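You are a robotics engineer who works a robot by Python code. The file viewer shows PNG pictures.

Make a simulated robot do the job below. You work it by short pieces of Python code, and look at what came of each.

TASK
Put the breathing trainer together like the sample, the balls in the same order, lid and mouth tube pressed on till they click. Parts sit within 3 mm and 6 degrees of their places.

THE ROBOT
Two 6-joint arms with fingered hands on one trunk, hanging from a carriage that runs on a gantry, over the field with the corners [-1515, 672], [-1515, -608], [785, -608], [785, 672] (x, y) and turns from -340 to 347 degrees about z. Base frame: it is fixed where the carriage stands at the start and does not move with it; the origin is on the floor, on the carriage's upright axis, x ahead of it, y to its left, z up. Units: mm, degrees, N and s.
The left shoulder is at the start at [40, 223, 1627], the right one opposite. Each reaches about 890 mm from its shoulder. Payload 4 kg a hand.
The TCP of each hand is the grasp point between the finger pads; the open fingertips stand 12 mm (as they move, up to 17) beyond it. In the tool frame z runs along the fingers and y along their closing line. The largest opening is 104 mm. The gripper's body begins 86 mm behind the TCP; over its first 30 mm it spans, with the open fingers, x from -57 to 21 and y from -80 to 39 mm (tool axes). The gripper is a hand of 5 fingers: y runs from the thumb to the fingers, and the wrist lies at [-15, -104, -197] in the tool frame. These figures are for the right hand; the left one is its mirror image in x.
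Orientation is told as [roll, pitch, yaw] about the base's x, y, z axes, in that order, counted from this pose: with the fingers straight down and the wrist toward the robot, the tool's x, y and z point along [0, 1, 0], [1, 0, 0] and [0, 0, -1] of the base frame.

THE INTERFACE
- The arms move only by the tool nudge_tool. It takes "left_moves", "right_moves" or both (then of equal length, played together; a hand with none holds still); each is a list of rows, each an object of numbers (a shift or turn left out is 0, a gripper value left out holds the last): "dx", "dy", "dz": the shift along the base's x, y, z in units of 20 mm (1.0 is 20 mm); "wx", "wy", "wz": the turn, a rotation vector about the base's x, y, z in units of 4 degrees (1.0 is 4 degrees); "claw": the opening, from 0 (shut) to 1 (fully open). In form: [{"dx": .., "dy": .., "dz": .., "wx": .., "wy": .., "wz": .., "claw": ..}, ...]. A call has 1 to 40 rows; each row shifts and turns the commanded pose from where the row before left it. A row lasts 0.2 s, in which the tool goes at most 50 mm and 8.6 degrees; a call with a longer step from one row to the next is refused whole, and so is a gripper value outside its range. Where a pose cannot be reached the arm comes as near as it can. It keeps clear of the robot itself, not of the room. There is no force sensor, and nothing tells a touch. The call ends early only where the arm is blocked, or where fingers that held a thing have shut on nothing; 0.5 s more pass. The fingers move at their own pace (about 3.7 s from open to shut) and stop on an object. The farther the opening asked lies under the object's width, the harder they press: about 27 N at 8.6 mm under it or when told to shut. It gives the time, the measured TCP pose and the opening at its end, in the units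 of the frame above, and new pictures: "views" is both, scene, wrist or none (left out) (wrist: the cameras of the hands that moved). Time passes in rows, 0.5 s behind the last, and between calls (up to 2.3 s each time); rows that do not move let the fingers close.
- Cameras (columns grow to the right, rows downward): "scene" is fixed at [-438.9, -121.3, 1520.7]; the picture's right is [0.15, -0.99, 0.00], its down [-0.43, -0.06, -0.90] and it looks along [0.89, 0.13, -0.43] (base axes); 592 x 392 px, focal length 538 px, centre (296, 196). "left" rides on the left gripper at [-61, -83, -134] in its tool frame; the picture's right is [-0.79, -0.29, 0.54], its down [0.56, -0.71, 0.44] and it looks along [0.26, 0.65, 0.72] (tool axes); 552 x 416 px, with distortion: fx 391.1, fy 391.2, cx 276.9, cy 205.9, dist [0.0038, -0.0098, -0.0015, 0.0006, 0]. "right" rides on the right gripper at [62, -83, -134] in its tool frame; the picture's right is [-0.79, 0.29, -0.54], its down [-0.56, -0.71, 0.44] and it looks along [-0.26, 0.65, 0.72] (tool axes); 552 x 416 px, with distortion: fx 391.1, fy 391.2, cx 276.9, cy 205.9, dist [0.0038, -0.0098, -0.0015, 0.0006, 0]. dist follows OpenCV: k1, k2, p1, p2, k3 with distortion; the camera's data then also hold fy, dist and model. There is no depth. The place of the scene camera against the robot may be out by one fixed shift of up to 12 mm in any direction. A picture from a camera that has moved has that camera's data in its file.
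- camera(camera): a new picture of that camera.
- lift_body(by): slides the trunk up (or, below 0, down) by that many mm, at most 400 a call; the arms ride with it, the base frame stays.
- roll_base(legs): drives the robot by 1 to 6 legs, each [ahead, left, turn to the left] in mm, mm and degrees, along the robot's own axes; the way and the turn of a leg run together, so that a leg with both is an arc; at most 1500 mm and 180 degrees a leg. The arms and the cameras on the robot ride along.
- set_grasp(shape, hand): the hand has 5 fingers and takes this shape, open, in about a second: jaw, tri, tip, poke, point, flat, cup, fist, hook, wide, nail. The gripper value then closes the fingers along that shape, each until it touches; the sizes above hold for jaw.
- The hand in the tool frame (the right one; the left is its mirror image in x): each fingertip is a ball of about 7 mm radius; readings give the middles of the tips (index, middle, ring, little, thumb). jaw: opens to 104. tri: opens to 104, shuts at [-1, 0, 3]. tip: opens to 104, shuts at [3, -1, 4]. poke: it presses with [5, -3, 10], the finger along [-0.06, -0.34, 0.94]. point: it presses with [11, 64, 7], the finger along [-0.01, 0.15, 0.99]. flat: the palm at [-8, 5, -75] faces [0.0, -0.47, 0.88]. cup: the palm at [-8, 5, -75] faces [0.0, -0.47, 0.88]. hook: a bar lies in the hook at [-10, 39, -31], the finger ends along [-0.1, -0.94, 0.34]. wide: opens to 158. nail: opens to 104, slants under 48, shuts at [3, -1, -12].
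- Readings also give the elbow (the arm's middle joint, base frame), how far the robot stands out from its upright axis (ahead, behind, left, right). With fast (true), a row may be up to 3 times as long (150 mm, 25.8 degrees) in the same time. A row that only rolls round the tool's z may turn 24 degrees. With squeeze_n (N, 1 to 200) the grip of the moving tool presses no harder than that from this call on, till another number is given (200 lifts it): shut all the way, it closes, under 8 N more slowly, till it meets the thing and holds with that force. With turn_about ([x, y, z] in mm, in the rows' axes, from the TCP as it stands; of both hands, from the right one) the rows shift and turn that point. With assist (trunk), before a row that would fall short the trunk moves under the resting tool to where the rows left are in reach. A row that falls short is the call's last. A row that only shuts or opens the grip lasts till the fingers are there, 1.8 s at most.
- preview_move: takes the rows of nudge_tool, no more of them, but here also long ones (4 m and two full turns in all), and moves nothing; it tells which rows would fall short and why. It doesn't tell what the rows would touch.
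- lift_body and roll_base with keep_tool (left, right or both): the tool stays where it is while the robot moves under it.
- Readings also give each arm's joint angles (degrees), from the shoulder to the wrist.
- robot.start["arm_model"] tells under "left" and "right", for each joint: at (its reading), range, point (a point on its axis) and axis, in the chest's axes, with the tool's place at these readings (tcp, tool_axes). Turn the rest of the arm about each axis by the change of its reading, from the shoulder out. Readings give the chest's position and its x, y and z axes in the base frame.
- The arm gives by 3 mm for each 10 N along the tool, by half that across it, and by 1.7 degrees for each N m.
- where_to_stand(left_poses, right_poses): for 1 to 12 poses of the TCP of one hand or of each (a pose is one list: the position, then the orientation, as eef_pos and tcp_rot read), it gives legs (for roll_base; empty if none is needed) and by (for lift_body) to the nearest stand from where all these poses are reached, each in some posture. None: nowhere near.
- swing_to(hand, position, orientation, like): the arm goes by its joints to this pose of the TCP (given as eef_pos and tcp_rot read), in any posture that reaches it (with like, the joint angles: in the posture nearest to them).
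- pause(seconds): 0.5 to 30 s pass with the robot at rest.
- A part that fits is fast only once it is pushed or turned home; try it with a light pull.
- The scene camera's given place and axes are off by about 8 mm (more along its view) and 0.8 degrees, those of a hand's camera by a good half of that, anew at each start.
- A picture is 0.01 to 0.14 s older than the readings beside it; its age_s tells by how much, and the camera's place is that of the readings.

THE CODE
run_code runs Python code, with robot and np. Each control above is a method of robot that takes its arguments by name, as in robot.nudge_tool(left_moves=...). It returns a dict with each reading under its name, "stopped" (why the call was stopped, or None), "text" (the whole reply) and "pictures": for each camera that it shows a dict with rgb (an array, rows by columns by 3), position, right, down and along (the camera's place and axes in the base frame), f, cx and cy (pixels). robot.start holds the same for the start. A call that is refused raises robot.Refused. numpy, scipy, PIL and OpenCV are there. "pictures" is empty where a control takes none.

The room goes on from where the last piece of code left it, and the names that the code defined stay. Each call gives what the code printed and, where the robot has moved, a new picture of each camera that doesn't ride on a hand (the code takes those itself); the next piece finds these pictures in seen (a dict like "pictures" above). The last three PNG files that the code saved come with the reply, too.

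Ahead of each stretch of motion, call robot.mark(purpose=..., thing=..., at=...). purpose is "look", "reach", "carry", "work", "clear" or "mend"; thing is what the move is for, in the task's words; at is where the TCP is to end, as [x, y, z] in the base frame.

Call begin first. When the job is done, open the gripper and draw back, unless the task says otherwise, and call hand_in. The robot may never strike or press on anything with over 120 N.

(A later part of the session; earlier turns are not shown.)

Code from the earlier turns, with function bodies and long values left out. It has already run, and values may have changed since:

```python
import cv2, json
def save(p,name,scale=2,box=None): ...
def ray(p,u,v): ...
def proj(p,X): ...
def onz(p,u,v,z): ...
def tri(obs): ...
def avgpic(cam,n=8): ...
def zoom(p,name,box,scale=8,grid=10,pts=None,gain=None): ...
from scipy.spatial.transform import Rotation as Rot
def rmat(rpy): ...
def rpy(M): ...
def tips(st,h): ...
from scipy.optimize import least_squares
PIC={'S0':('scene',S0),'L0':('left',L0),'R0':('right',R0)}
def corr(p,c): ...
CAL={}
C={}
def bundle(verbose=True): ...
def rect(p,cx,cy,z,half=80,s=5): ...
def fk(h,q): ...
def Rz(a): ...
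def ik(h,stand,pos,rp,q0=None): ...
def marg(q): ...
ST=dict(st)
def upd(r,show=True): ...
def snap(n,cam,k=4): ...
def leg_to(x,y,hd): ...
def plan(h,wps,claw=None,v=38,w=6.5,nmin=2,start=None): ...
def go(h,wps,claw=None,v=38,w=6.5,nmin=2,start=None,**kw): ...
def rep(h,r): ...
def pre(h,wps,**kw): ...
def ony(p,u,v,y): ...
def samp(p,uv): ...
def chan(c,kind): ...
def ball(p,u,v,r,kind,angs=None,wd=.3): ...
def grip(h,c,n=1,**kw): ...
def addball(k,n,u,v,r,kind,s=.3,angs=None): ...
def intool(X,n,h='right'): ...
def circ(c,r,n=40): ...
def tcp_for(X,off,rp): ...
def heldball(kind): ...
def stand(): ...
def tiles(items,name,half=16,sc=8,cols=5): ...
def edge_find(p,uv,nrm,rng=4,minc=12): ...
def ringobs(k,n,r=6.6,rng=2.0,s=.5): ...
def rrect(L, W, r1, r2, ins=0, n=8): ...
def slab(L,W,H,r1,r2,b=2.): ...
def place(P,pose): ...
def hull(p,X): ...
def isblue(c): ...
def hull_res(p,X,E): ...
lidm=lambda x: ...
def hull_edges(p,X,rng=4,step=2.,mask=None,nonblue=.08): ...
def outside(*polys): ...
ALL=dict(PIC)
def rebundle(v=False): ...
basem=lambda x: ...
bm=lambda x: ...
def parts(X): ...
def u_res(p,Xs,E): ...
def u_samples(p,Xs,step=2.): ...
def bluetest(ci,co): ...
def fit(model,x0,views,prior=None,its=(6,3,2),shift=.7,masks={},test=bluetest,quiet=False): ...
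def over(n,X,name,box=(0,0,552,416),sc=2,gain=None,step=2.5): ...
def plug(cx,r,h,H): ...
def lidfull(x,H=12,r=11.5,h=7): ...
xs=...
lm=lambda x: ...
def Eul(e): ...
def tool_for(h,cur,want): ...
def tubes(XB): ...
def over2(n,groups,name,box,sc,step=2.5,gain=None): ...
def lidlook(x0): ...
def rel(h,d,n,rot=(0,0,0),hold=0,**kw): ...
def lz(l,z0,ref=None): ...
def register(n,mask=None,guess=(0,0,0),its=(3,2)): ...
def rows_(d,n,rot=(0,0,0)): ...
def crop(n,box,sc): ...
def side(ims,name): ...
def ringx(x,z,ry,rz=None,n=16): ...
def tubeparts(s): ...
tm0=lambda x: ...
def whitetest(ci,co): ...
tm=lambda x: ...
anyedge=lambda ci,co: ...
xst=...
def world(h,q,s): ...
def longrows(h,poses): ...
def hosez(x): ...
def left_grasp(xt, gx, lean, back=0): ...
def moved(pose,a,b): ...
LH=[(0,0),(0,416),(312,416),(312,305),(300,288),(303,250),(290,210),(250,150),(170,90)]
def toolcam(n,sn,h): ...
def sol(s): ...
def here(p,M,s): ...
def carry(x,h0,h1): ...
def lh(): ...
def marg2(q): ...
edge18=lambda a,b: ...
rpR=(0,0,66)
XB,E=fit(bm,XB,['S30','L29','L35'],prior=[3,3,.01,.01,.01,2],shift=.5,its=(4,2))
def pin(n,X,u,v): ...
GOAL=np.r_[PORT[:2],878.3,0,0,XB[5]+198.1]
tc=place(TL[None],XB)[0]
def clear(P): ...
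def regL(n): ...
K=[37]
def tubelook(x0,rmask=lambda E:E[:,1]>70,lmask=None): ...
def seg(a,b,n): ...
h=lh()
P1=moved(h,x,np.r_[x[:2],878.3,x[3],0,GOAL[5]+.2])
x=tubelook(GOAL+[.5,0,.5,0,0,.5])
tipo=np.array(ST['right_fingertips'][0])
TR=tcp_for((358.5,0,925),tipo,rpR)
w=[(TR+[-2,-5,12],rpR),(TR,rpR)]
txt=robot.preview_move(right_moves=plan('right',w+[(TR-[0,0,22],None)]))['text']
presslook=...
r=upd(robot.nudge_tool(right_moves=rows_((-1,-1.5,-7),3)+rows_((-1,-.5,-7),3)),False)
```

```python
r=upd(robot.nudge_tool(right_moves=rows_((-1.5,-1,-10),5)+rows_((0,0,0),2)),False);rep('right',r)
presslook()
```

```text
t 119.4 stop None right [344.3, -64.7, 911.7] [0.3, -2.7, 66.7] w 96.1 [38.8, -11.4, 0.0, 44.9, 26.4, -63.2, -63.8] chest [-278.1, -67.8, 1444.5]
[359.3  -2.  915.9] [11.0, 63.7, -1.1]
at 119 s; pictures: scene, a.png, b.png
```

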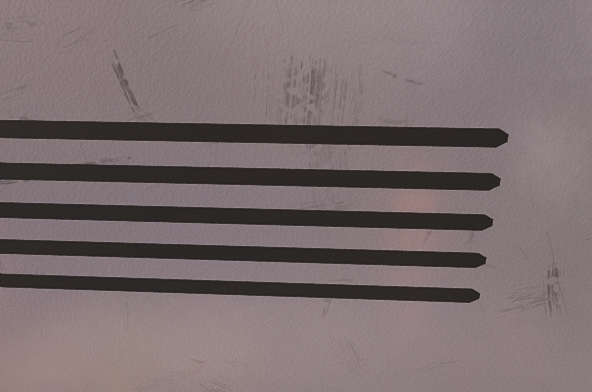

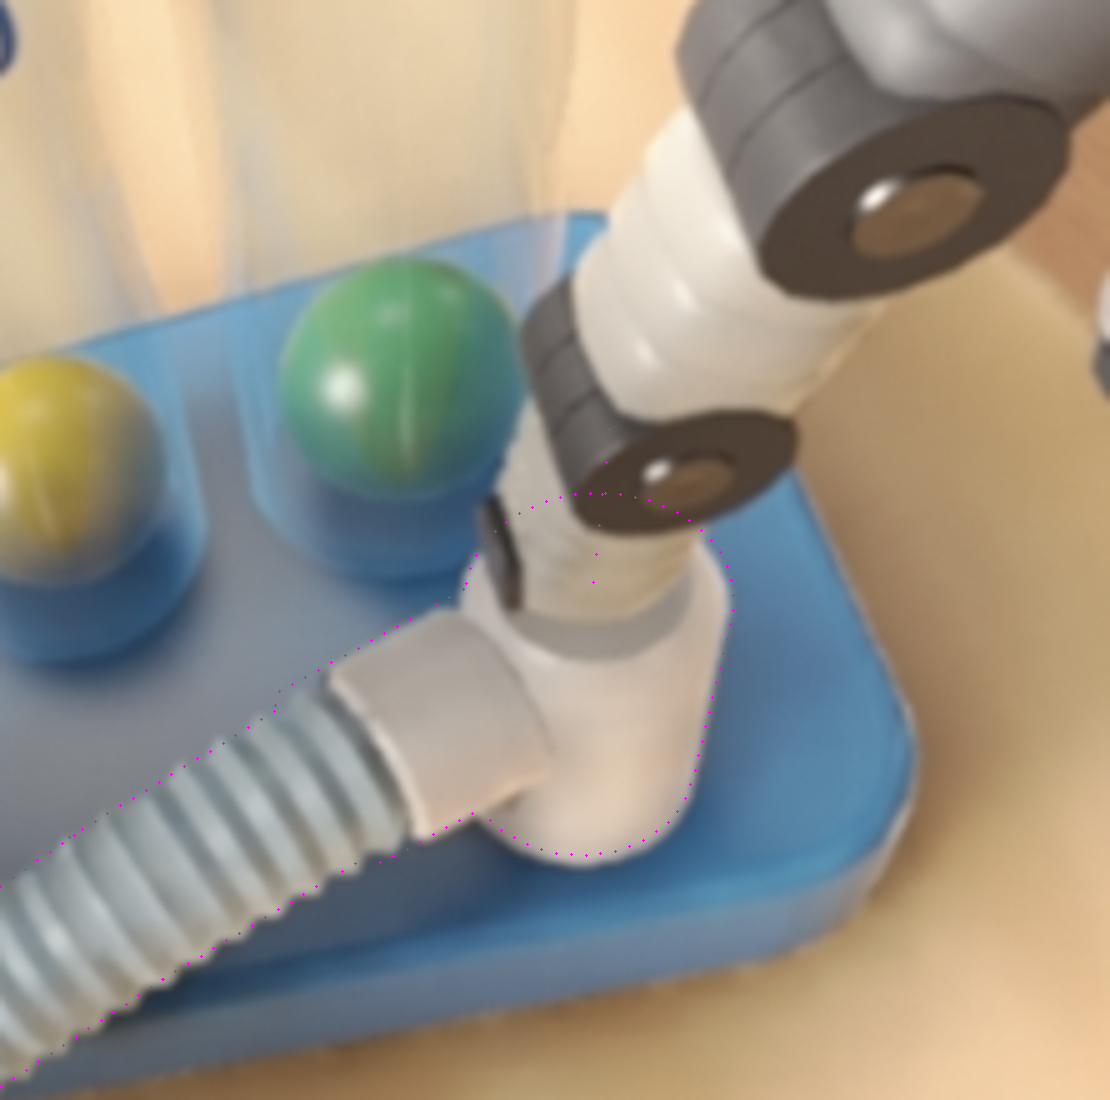

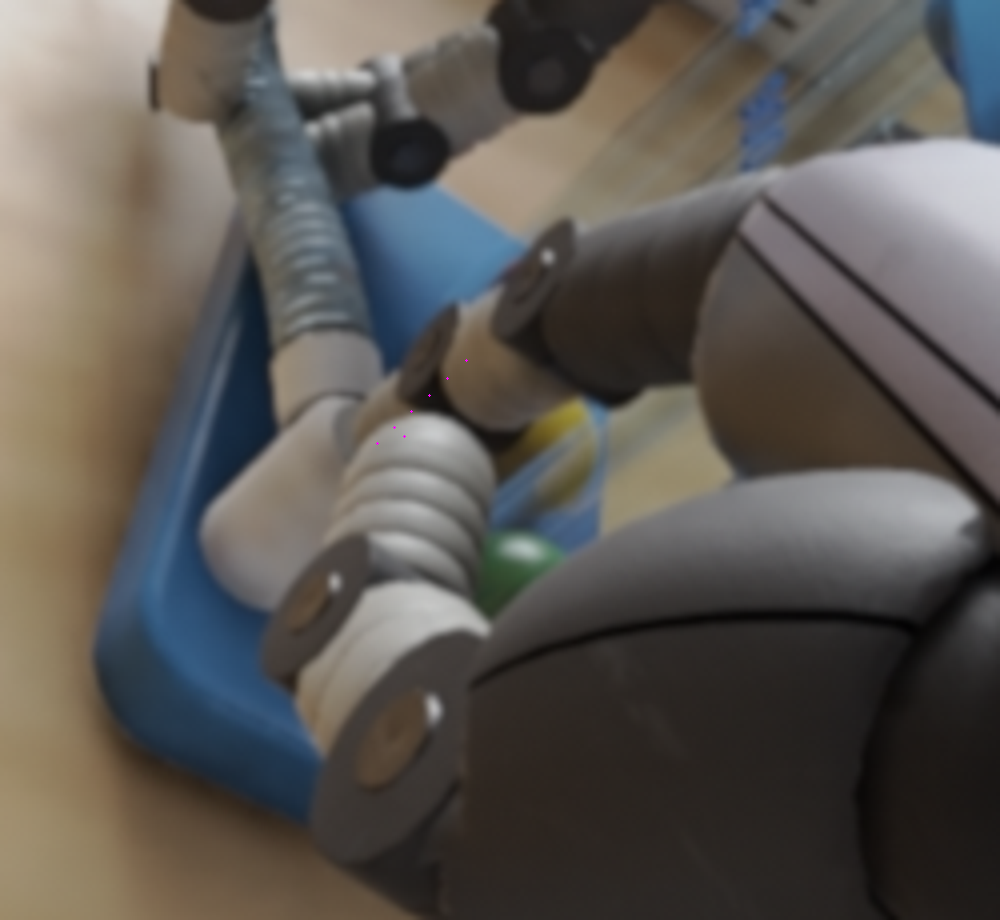

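```python
r=upd(robot.nudge_tool(right_moves=rows_((-.5,-.5,-3),2)+rows_((0,0,0),2)+rows_((3,2,18),4)+rows_((-3,-8,12),3)),False);rep('right',r)
snap('L50','left',6);snap('R50','right',6)
rel('left',(0,0,5),4)
snap('L51','left',6);snap('R51','right',6)
side([crop('R50',(190,40,400,260),4),crop('R51',(190,40,400,260),4)],'a.png')
side([crop('L50',(200,60,520,300),3),crop('L51',(200,60,520,300),3)],'b.png')
def flow(a,b,pts,win=21):
    g=lambda n:cv2.cvtColor(np.clip(C[n]['rgb'],0,255).astype(np.uint8),cv2.COLOR_RGB2GRAY)
    p=np.array(list(pts.values()),np.float32)[:,None];q,_,_=cv2.calcOpticalFlowPyrLK(g(a),g(b),p,None,winSize=(win,win),maxLevel=1)
    for k,d in zip(pts,(q-p)[:,0]): print(k,d.round(1))
flow('L50','L51',{'green':(411,135),'yellow':(341,153),'base corner':(505,232),'900':(310,73),'elbow':(465,175)})
d=np.clip(128+3*(C['R51']['rgb']-C['R50']['rgb']),0,255);save(d,'c.png',2)
```

```text
t 122.0 stop None right [340.5, -71.0, 930.0] [0.1, 0.0, 66.1] w 96.1 [36.9, -12.3, 0.0, 51.7, 21.5, -68.4, -59.7] chest [-278.4, -67.5, 1444.5]
t 123.0 stop None left [357.1, 81.0, 900.6] [-13.0, 6.7, -1.6] w 7.7 [37.0, -12.1, 0.0, 42.8, 2.3, -49.8, 2.0] chest [-278.5, -67.6, 1444.5]
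[[-6.0, 10.6, 4.1], [10.2, 11.6, 2.7], [26.4, -5.0, -66.5], [43.4, -7.1, -70.5], [0.2, -13.3, 2.7]]
green [1.  4.7]
yellow [1.5 1.5]
base corner [-1.3  4.8]
900 [-0.6  3.7]
elbow [0.7 4.1]
at 123 s; pictures: scene, a.png, b.png, c.png
```

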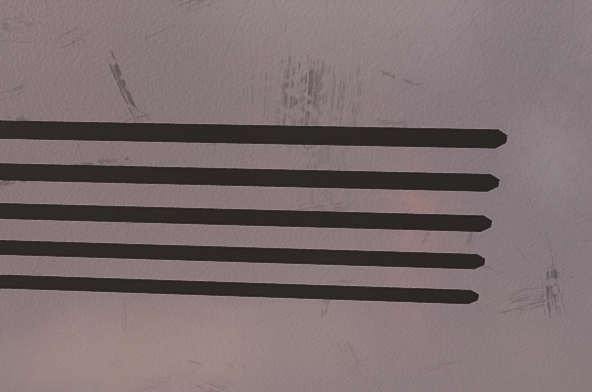

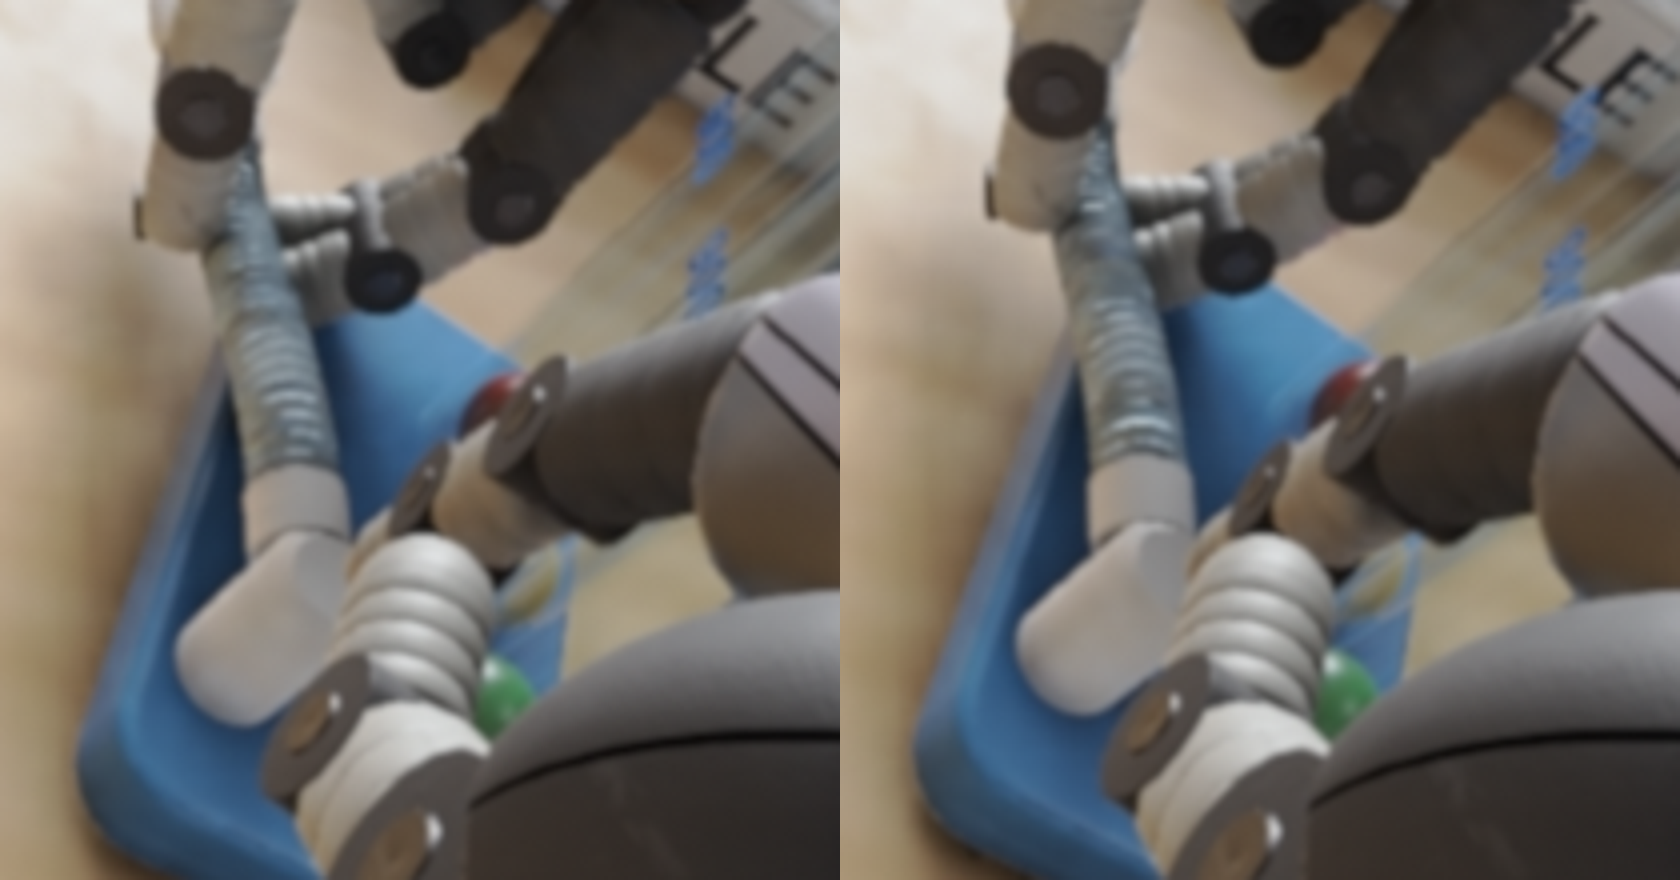

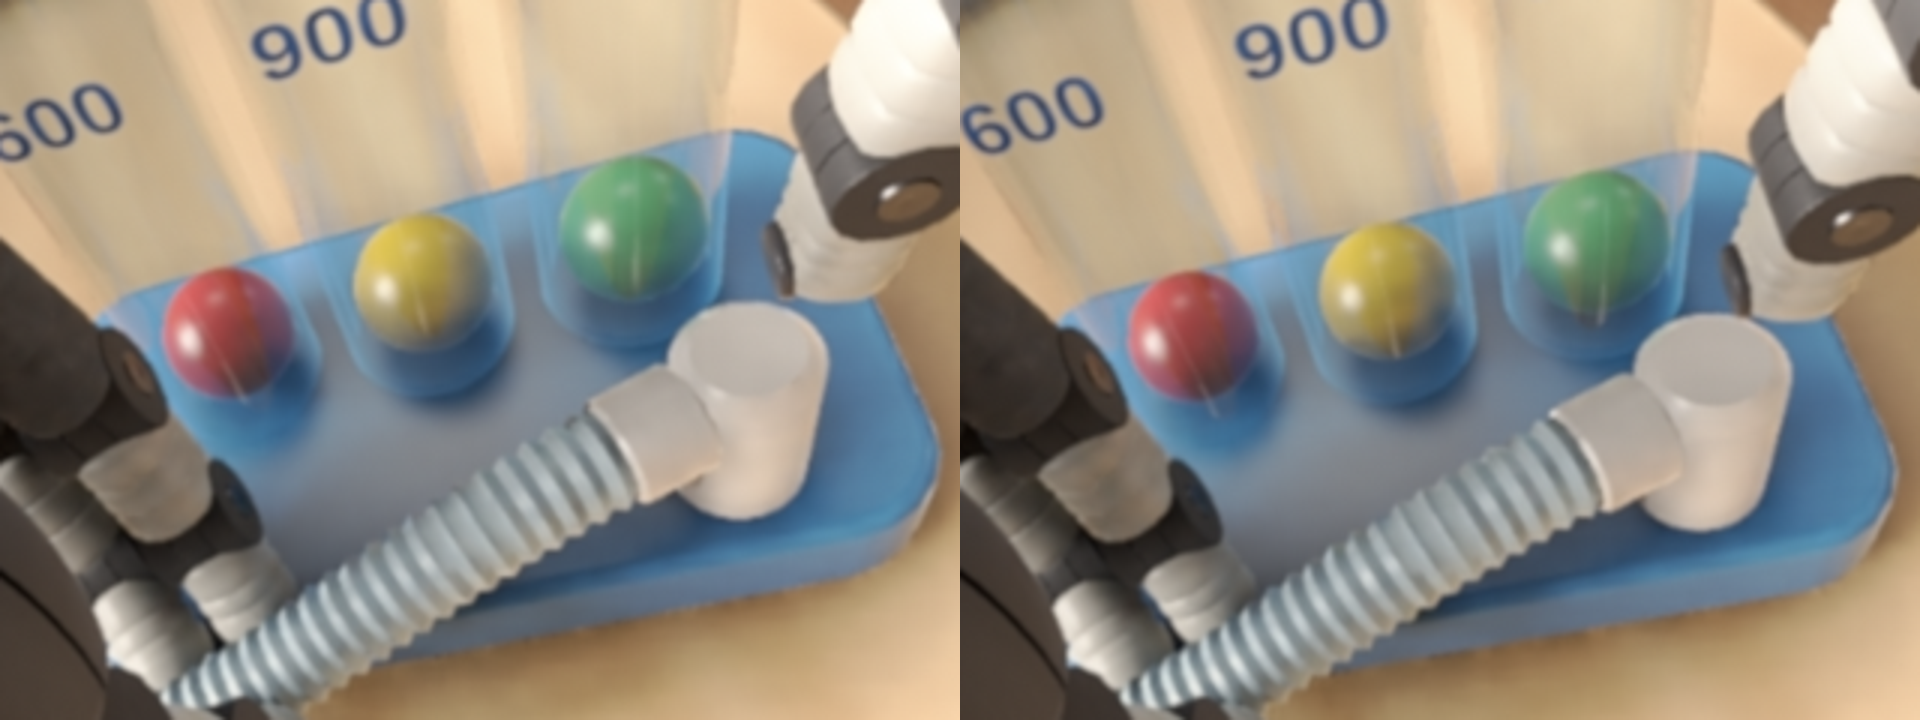

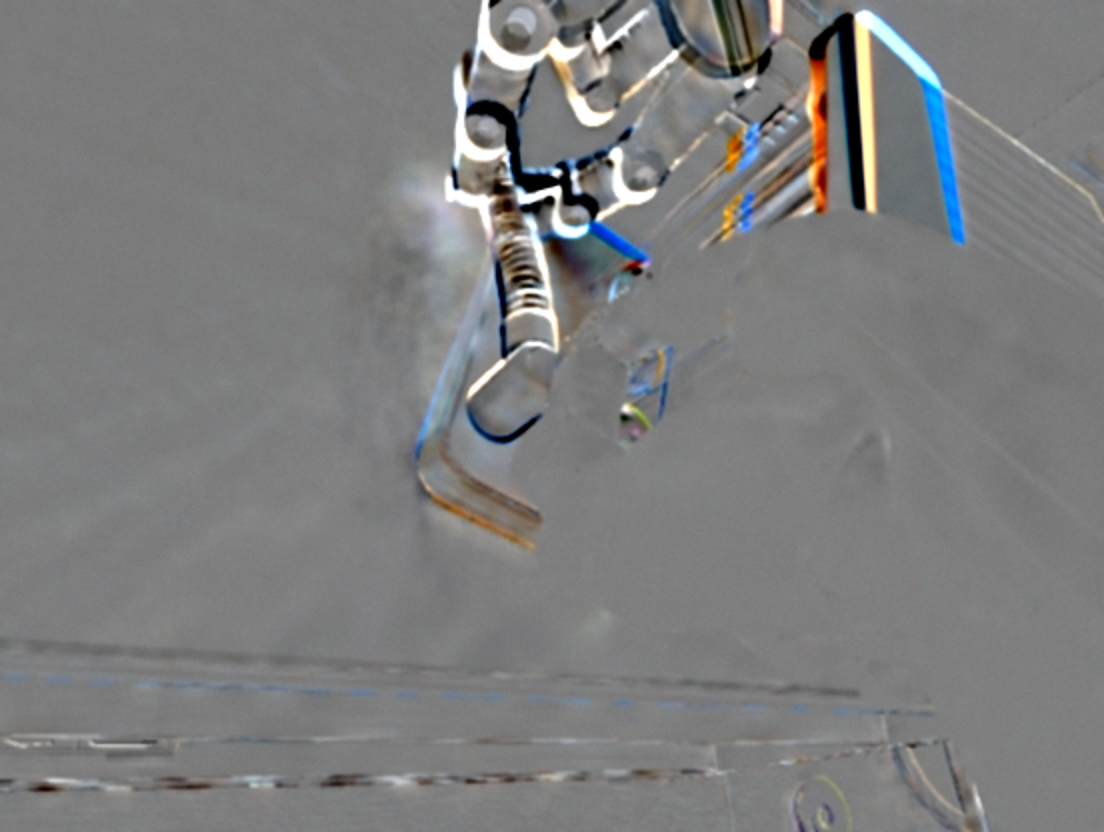

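```python
C['L50']=C['L39']|{'rgb':C['L50']['rgb']};C['L51']=C['L39']|{'rgb':C['L51']['rgb'],'position':C['L39']['position']+[0,0,4.7]}
Rr=corr(ALL.get('R50',PIC.get('R50'))[1],CAL['right']);Rr['position']=Rr['position']+[-3,-.2,-1.4]
C['R50']=Rr;C['R51']=Rr|{'rgb':PIC['R51'][1]['rgb']}
def g(n): return cv2.cvtColor(np.clip(C[n]['rgb'],0,255).astype(np.uint8),cv2.COLOR_RGB2GRAY)
def trk(a,b,uv,win):
    p=np.array(uv,np.float32)[:,None];return cv2.calcOpticalFlowPyrLK(g(a),g(b),p,None,winSize=(win,win),maxLevel=2)[0][:,0]
def onplane(p,u,v,P0,nr):
    o,d=ray(p,u,v);return o+d*((P0-o)@nr)/(d@nr)
nr=Rz(XB[5])@[0,1,0];P0=tc-14.6*nr
lab=[(217,101),(310,72),(413,40)];cor=[(448,104),(511,222)]
Xl=[onplane(C['L50'],u,v,P0,nr) for u,v in lab]+[onz(C['L50'],u,v,877) for u,v in cor];ul=trk('L50','L51',lab+cor,31)
rr_=[(427,9),(212,232)];Xr=[onz(C['R50'],427,9,1003),onz(C['R50'],212,232,864)];ur=trk('R50','R51',rr_,21)
c0=np.r_[x[:3]]
mv=lambda X,d:(np.array(X)-c0)@Rot.from_rotvec(np.radians(d[3:])).as_matrix().T+c0+d[:3]
s=least_squares(lambda d:np.r_[(proj(C['L51'],mv(Xl,d))-ul).ravel(),(proj(C['R51'],mv(Xr,d))-ur).ravel()*.5],np.zeros(6),loss='soft_l1');print('trainer motion',s.x.round(2),s.fun.round(1))
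lmask=lambda E:(outside(LH)(E)&~((E[:,0]>450)&(E[:,1]<168)))|((E[:,0]<185)&(E[:,1]>352));rmask=lambda E:(E[:,1]>125)&((E[:,0]<268)|(E[:,1]<165))
tt=lambda a,b:np.linalg.norm(a-b,axis=1)>14
a,_=fit(tm,x,['L50','R50'],prior=[3,3,3,4,3,3],its=(5,3,2),test=tt,masks={'L50':lmask,'R50':rmask},shift=1.5)
pred=np.r_[mv(a[:3],s.x),Rot.from_matrix(Rot.from_rotvec(np.radians(s.x[3:])).as_matrix()@Eul(a[3:])).as_euler('xyz',degrees=True)];print('if rigid',pred.round(2))
b,_=fit(tm,pred,['L51','R51'],prior=[3,3,3,4,3,3],its=(5,3,2),test=tt,masks={'L51':lmask,'R51':rmask},shift=1.5)
over('L50',tm(a),'a.png',(130,130,520,400),3);over('L51',tm(pred),'b.png',(130,130,520,400),3)
```

```text
trainer motion [-0.63  0.33  2.05  1.94  0.43 -0.18] [-0.2  0.3  0.1  0.   0.1 -0.1  0.1  0.1 -0.1 -0.   0.4  0.1  0.4  0. ]
x [354.71   0.42 878.45   0.15  -0.16  91.79] 
  sd [0.5  0.48 0.5  0.28 0.27 0.12] shift [-0.5  0.  -1.7  0.4] {'L50': (214, 0.26), 'R50': (87, 0.22)}
if rigid [354.08   0.75 880.52   0.52  -2.11  91.61]
x [353.81   0.98 880.64   0.58  -1.95  91.26] 
  sd [0.52 0.47 0.5  0.28 0.28 0.12] shift [-0.4 -0.4 -1.9  0.1] {'L51': (220, 0.28), 'R51': (88, 0.2)}
at 123 s; pictures: a.png, b.png
```

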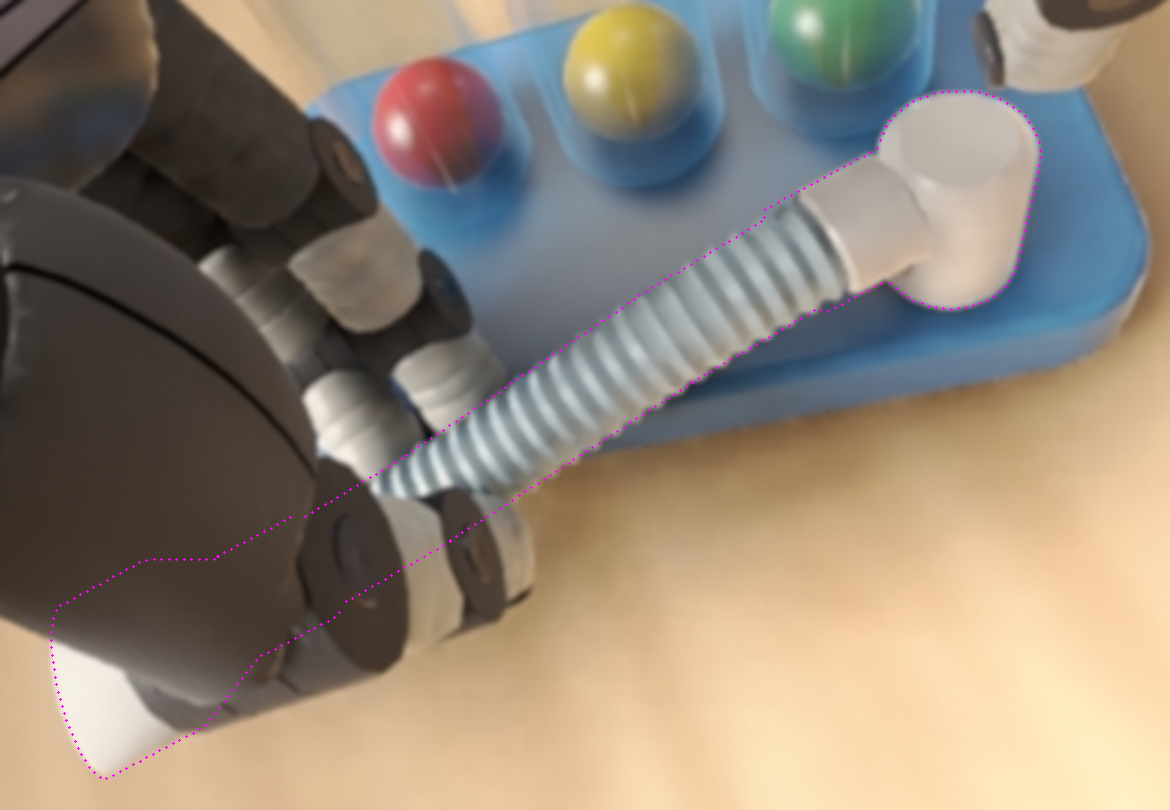

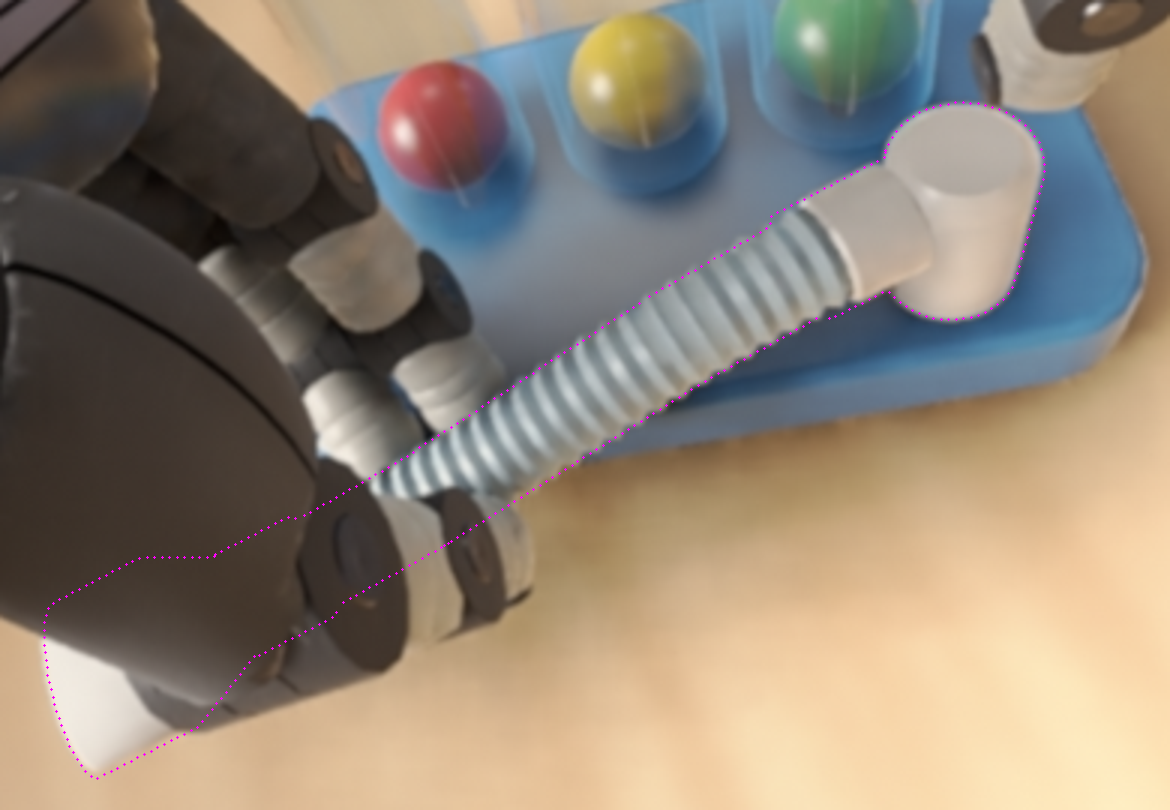

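```python
rel('left',(0,0,-5),3)
robot.mark(purpose='clear',thing='mouth tube',at=[290,185,1010])
grip('left',.24)
p=np.array(ST['left_eef_pos']);q=np.array(ST['right_eef_pos'])
wl=[(p+[-1,12,14],None),(p+[-5,26,36],None),((285,185,1010),(-10,-6,-6))]
rl=plan('left',wl,v=22);rr=plan('right',[(q+[-25,-95,75],(0,-6,66))],nmin=len(rl))
txt=robot.preview_move(left_moves=rl,right_moves=rr)['text'];print(txt)
if txt.startswith('every'):
    upd(robot.nudge_tool(left_moves=rl,right_moves=rr))
    snap('L60','left',8);snap('R60','right',8);save(C['L60'],'l.png');save(C['R60'],'r.png')
```

```text
t 124.1 stop None left [354.4, 80.9, 893.8] [-13.1, 6.7, -1.6] w 7.7 [37.3, -12.0, 0.0, 41.1, 2.6, -48.6, 1.8] chest [-278.6, -67.6, 1444.5]
[[-6.0, 10.6, 4.1], [10.2, 11.6, 2.7], [26.4, -5.0, -66.5], [43.4, -7.1, -70.5], [0.2, -13.3, 2.7]]
t 125.7 stop None left [354.7, 81.0, 895.9] [-13.0, 6.5, -1.5] w 24.9 [37.2, -12.0, 0.0, 41.5, 2.5, -48.7, 1.8] chest [-278.4, -67.5, 1444.5]
[[-7.0, 20.5, 4.4], [9.4, 19.1, 2.7], [25.7, -7.2, -56.4], [42.7, -9.8, -62.1], [0.2, -19.8, 2.7]]
every row is in reach
left fingertips at the last pose, as now bent (base frame): [[305.0, 175.0, 1009.0], [306.0, 192.0, 1007.0], [278.0, 221.0, 1059.0], [276.0, 238.0, 1062.0], [266.0, 187.0, 1005.0]]
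right fingertips at the last pose, as now bent (base frame): [[331.0, -106.0, 1011.0], [319.0, -182.0, 1061.0], [332.0, -192.0, 1066.0], [346.0, -200.0, 1070.0], [311.0, -134.0, 1034.0]]
t 128.6 stopped None chest [-278.4, -67.5, 1444.5] [-281.9, -65.0, 5.0]
left [287.5, 185.9, 1009.4] [-9.9, -5.8, -6.1] 24.5 [16.6, -1.6, 0.0, 94.5, 14.8, -70.5, -8.2]
right [315.6, -166.4, 1005.5] [-0.2, -5.9, 66.0] 96.1 [26.3, -0.9, 0.0, 83.5, 35.5, -86.2, -55.5]
at 129 s; pictures: scene, l.png, r.png
```

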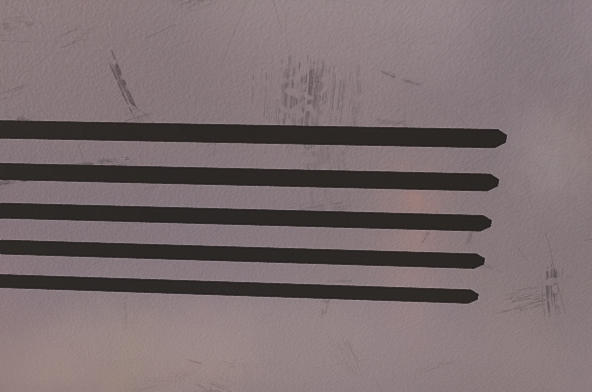

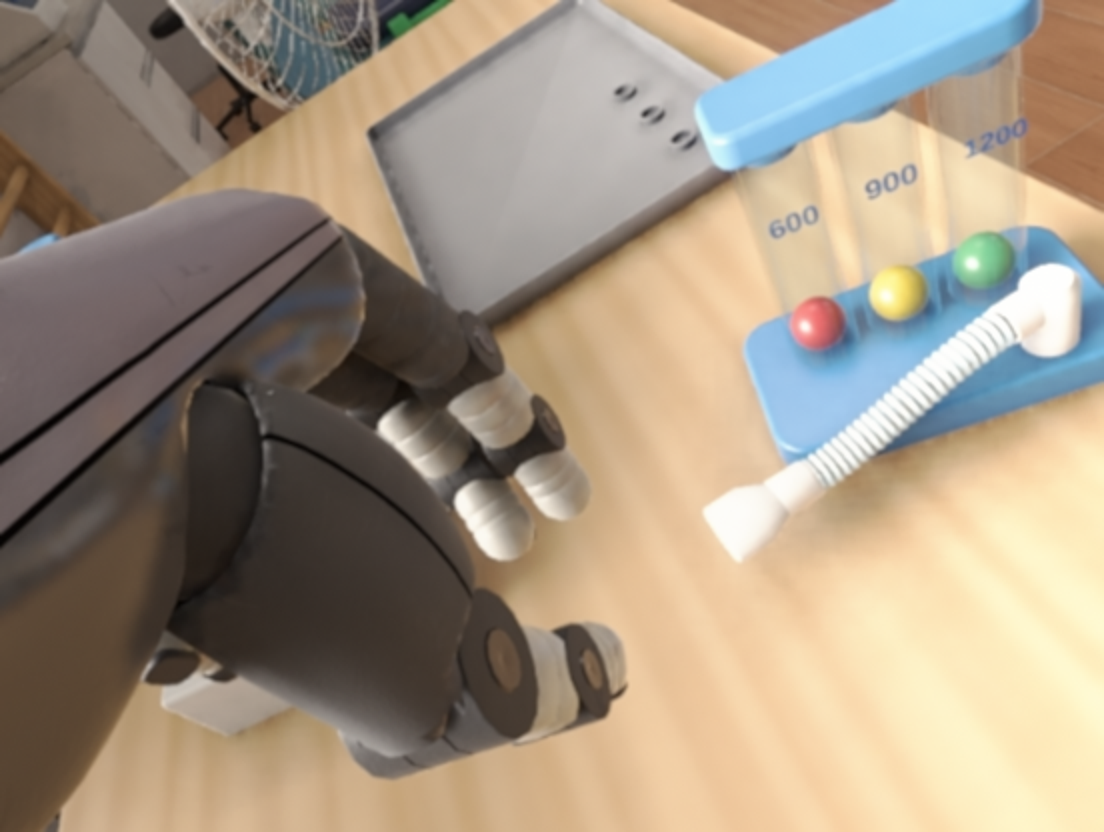

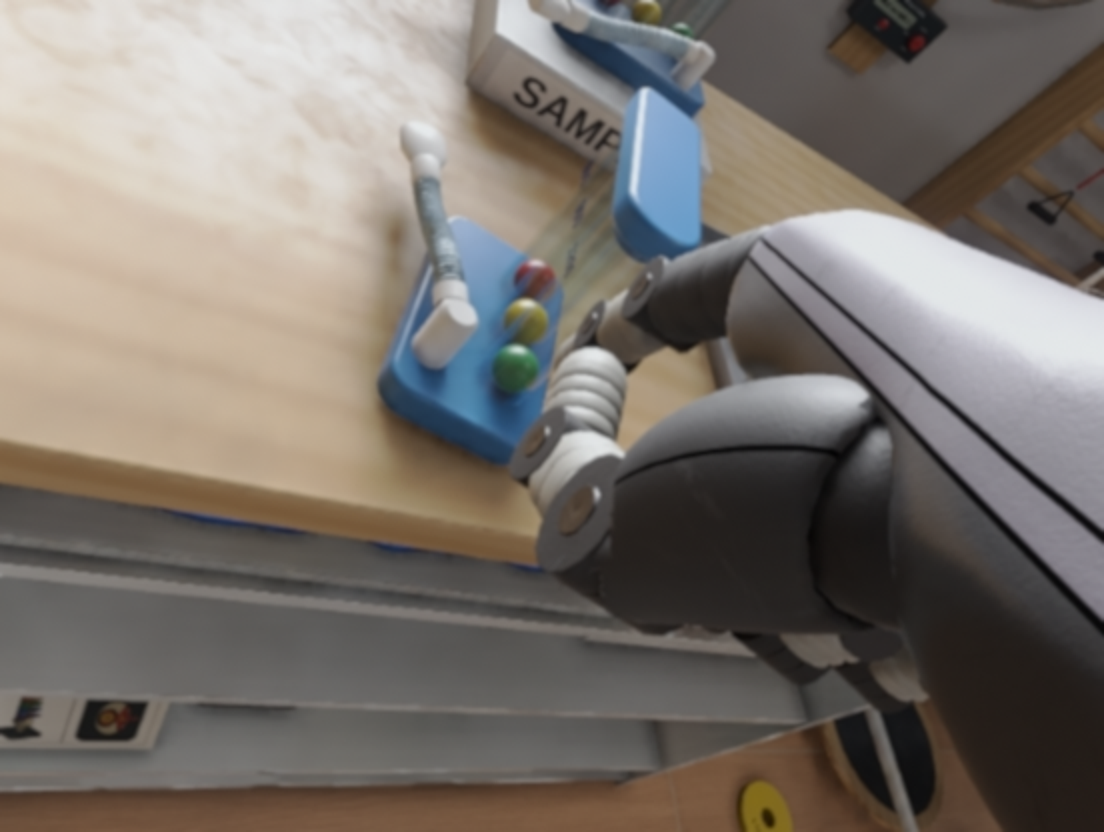

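```python
RM=outside([(250,416),(250,215),(275,165),(320,122),(552,90),(552,416)])
xf,_=fit(tm,np.r_[357,0,878.4,0,0,91.7],['L60','R60'],prior=[4,4,4,4,3,3],its=(7,4,2),test=tt,shift=.5)
bf,_=fit(bm,XB+[1.5,0,0,0,0,0],['L60','R60'],prior=[4,4,2,.01,.01,3],its=(5,3,2),masks={'R60':RM},shift=.5)
lf,_=fit(lm,np.r_[tc[:2]+[1.5,0],1003,0,0,XB[5]],['L60','R60'],prior=[4,4,4,2,2,3],its=(6,3,2),masks={'R60':RM},shift=.5)
print('tube',(Rz(-bf[5])@(xf[:3]-bf[:3])).round(1),(xf[5]-bf[5]).round(1),'lid',(Rz(-bf[5])@(lf[:3]-bf[:3])).round(1),(lf[5]-bf[5]).round(1))
print('lid to tube: mine',(Rz(-lf[5])@(xf[:3]-lf[:3])).round(1),round(xf[5]-lf[5],1),'sample',(Rz(-xs[5])@(xst[:3]-xs[:3])).round(1),round(xst[5]-xs[5],1))
over2('L60',[tm(xf),lm(lf),bm(bf)],'a.png',(330,0,552,290),4,4);over2('R60',[tm(xf),lm(lf),bm(bf),tm(xst)],'b.png',(180,0,370,240),5,4)
```

```text
x [354.75   0.88 878.93   0.39  -0.19  91.91] 
  sd [0.39 0.41 0.41 0.37 0.13 0.09] shift [0.  0.5 3.  0.4] {'L60': (249, 0.24), 'R60': (139, 0.29)}
x [ 390.91   31.48  877.89    0.01    0.   -106.32] 
  sd [0.39 0.46 0.55 0.01 0.01 0.15] shift [ 0.   0.5  3.  -1. ] {'L60': (124, 0.1), 'R60': (59, 0.2)}
x [ 402.72   28.96 1003.04   -0.81   -0.02 -106.18] 
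  sd [0.55 0.44 0.45 0.28 0.22 0.31] shift [ 0.2  0.5  3.7 -0.4] {'L60': (124, 0.12), 'R60': (66, 0.24)}
tube [ 39.5 -26.1   1. ] 198.2 lid [ -0.9  12.  125.1] 0.1
lid to tube: mine [  40.3  -38.2 -124.1] 198.1 sample [  40.2  -38.8 -124.9] 198.0
at 129 s; pictures: a.png, b.png
```

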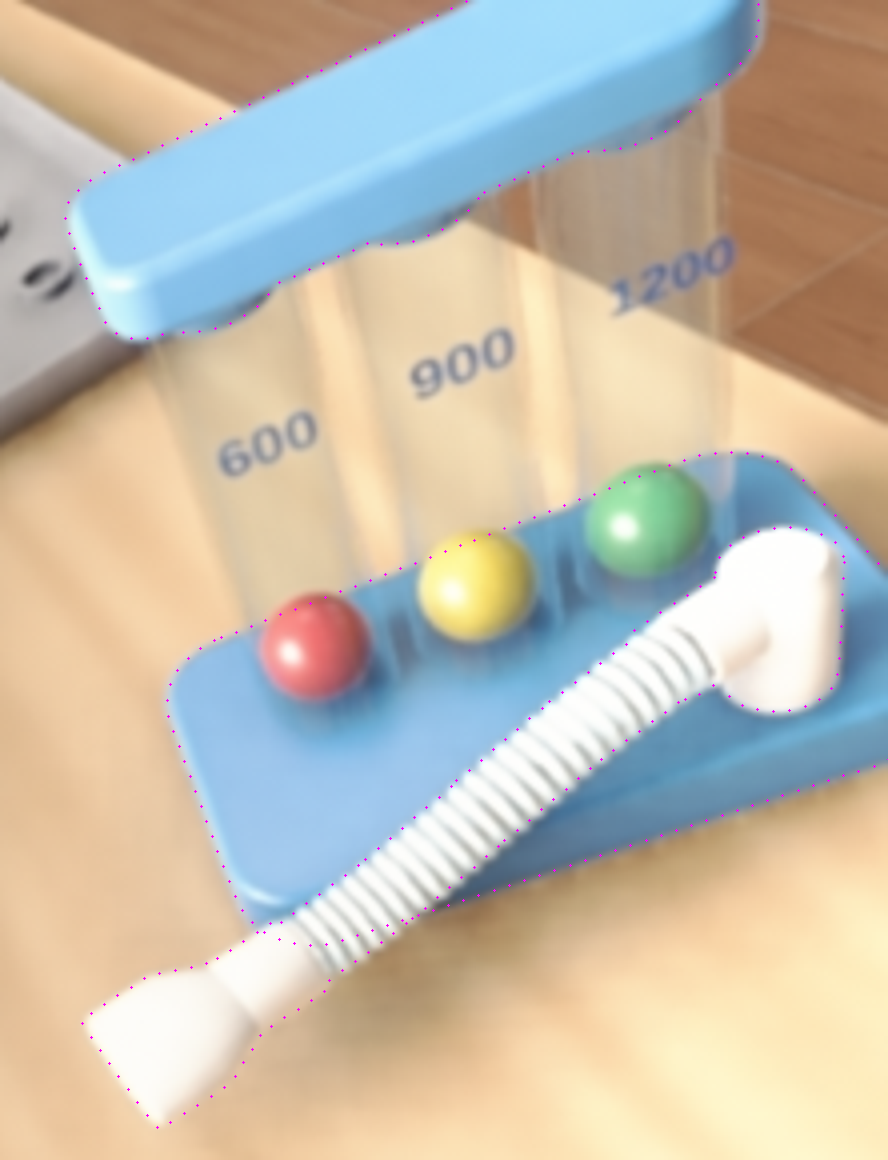

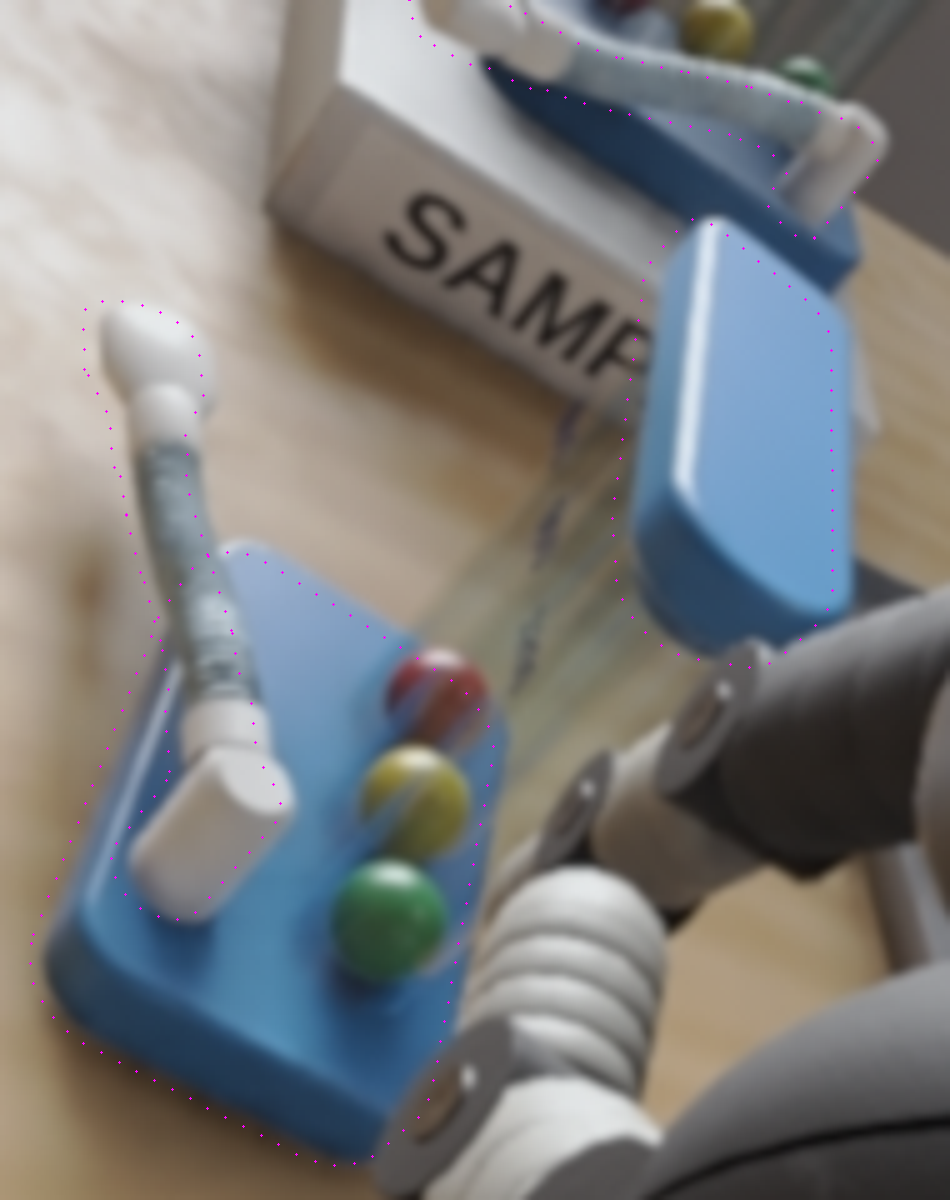

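```python
grip('left',1.0)
save(robot.camera(camera='left')['pictures']['left'],'l.png',1.5)
```

```text
t 130.3 stop None left [287.4, 185.7, 1009.2] [-9.9, -5.8, -6.1] w 102.9 [16.7, -1.7, 0.0, 94.5, 14.8, -70.5, -8.2] chest [-278.4, -67.5, 1444.5]
[[-11.1, 57.5, 4.2], [10.1, 58.8, 4.1], [26.1, -7.0, -54.8], [42.7, -9.8, -62.1], [-0.2, -60.0, 1.9]]
at 130 s; pictures: scene, l.png
```

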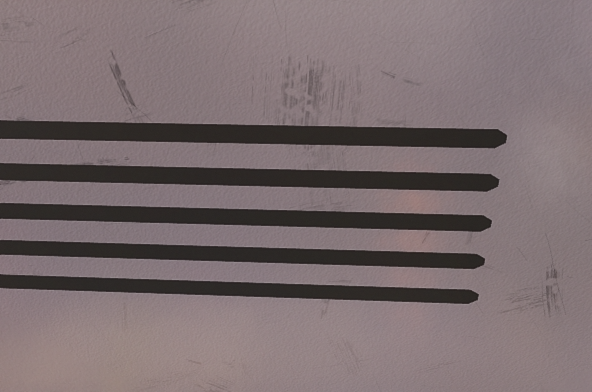

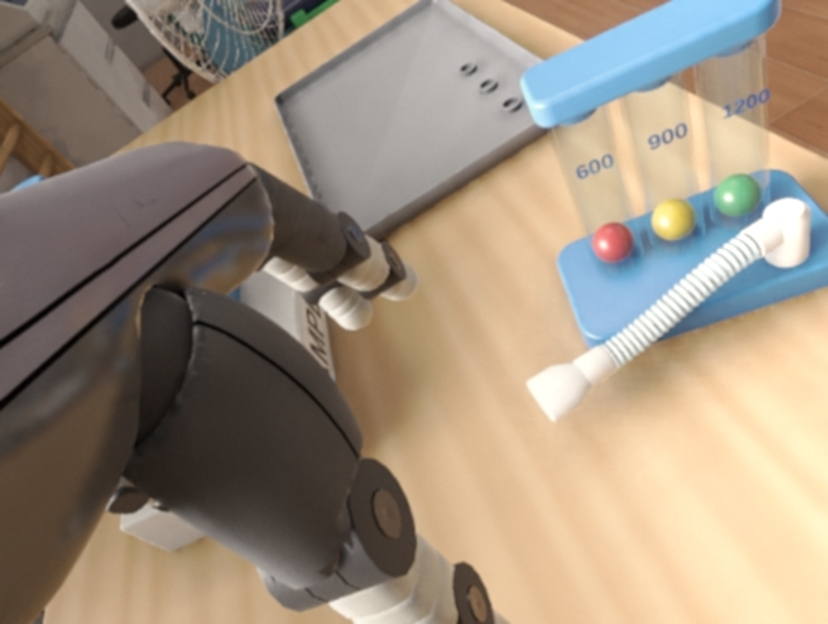

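Request:
hand_in()

```text
Handed in.
```

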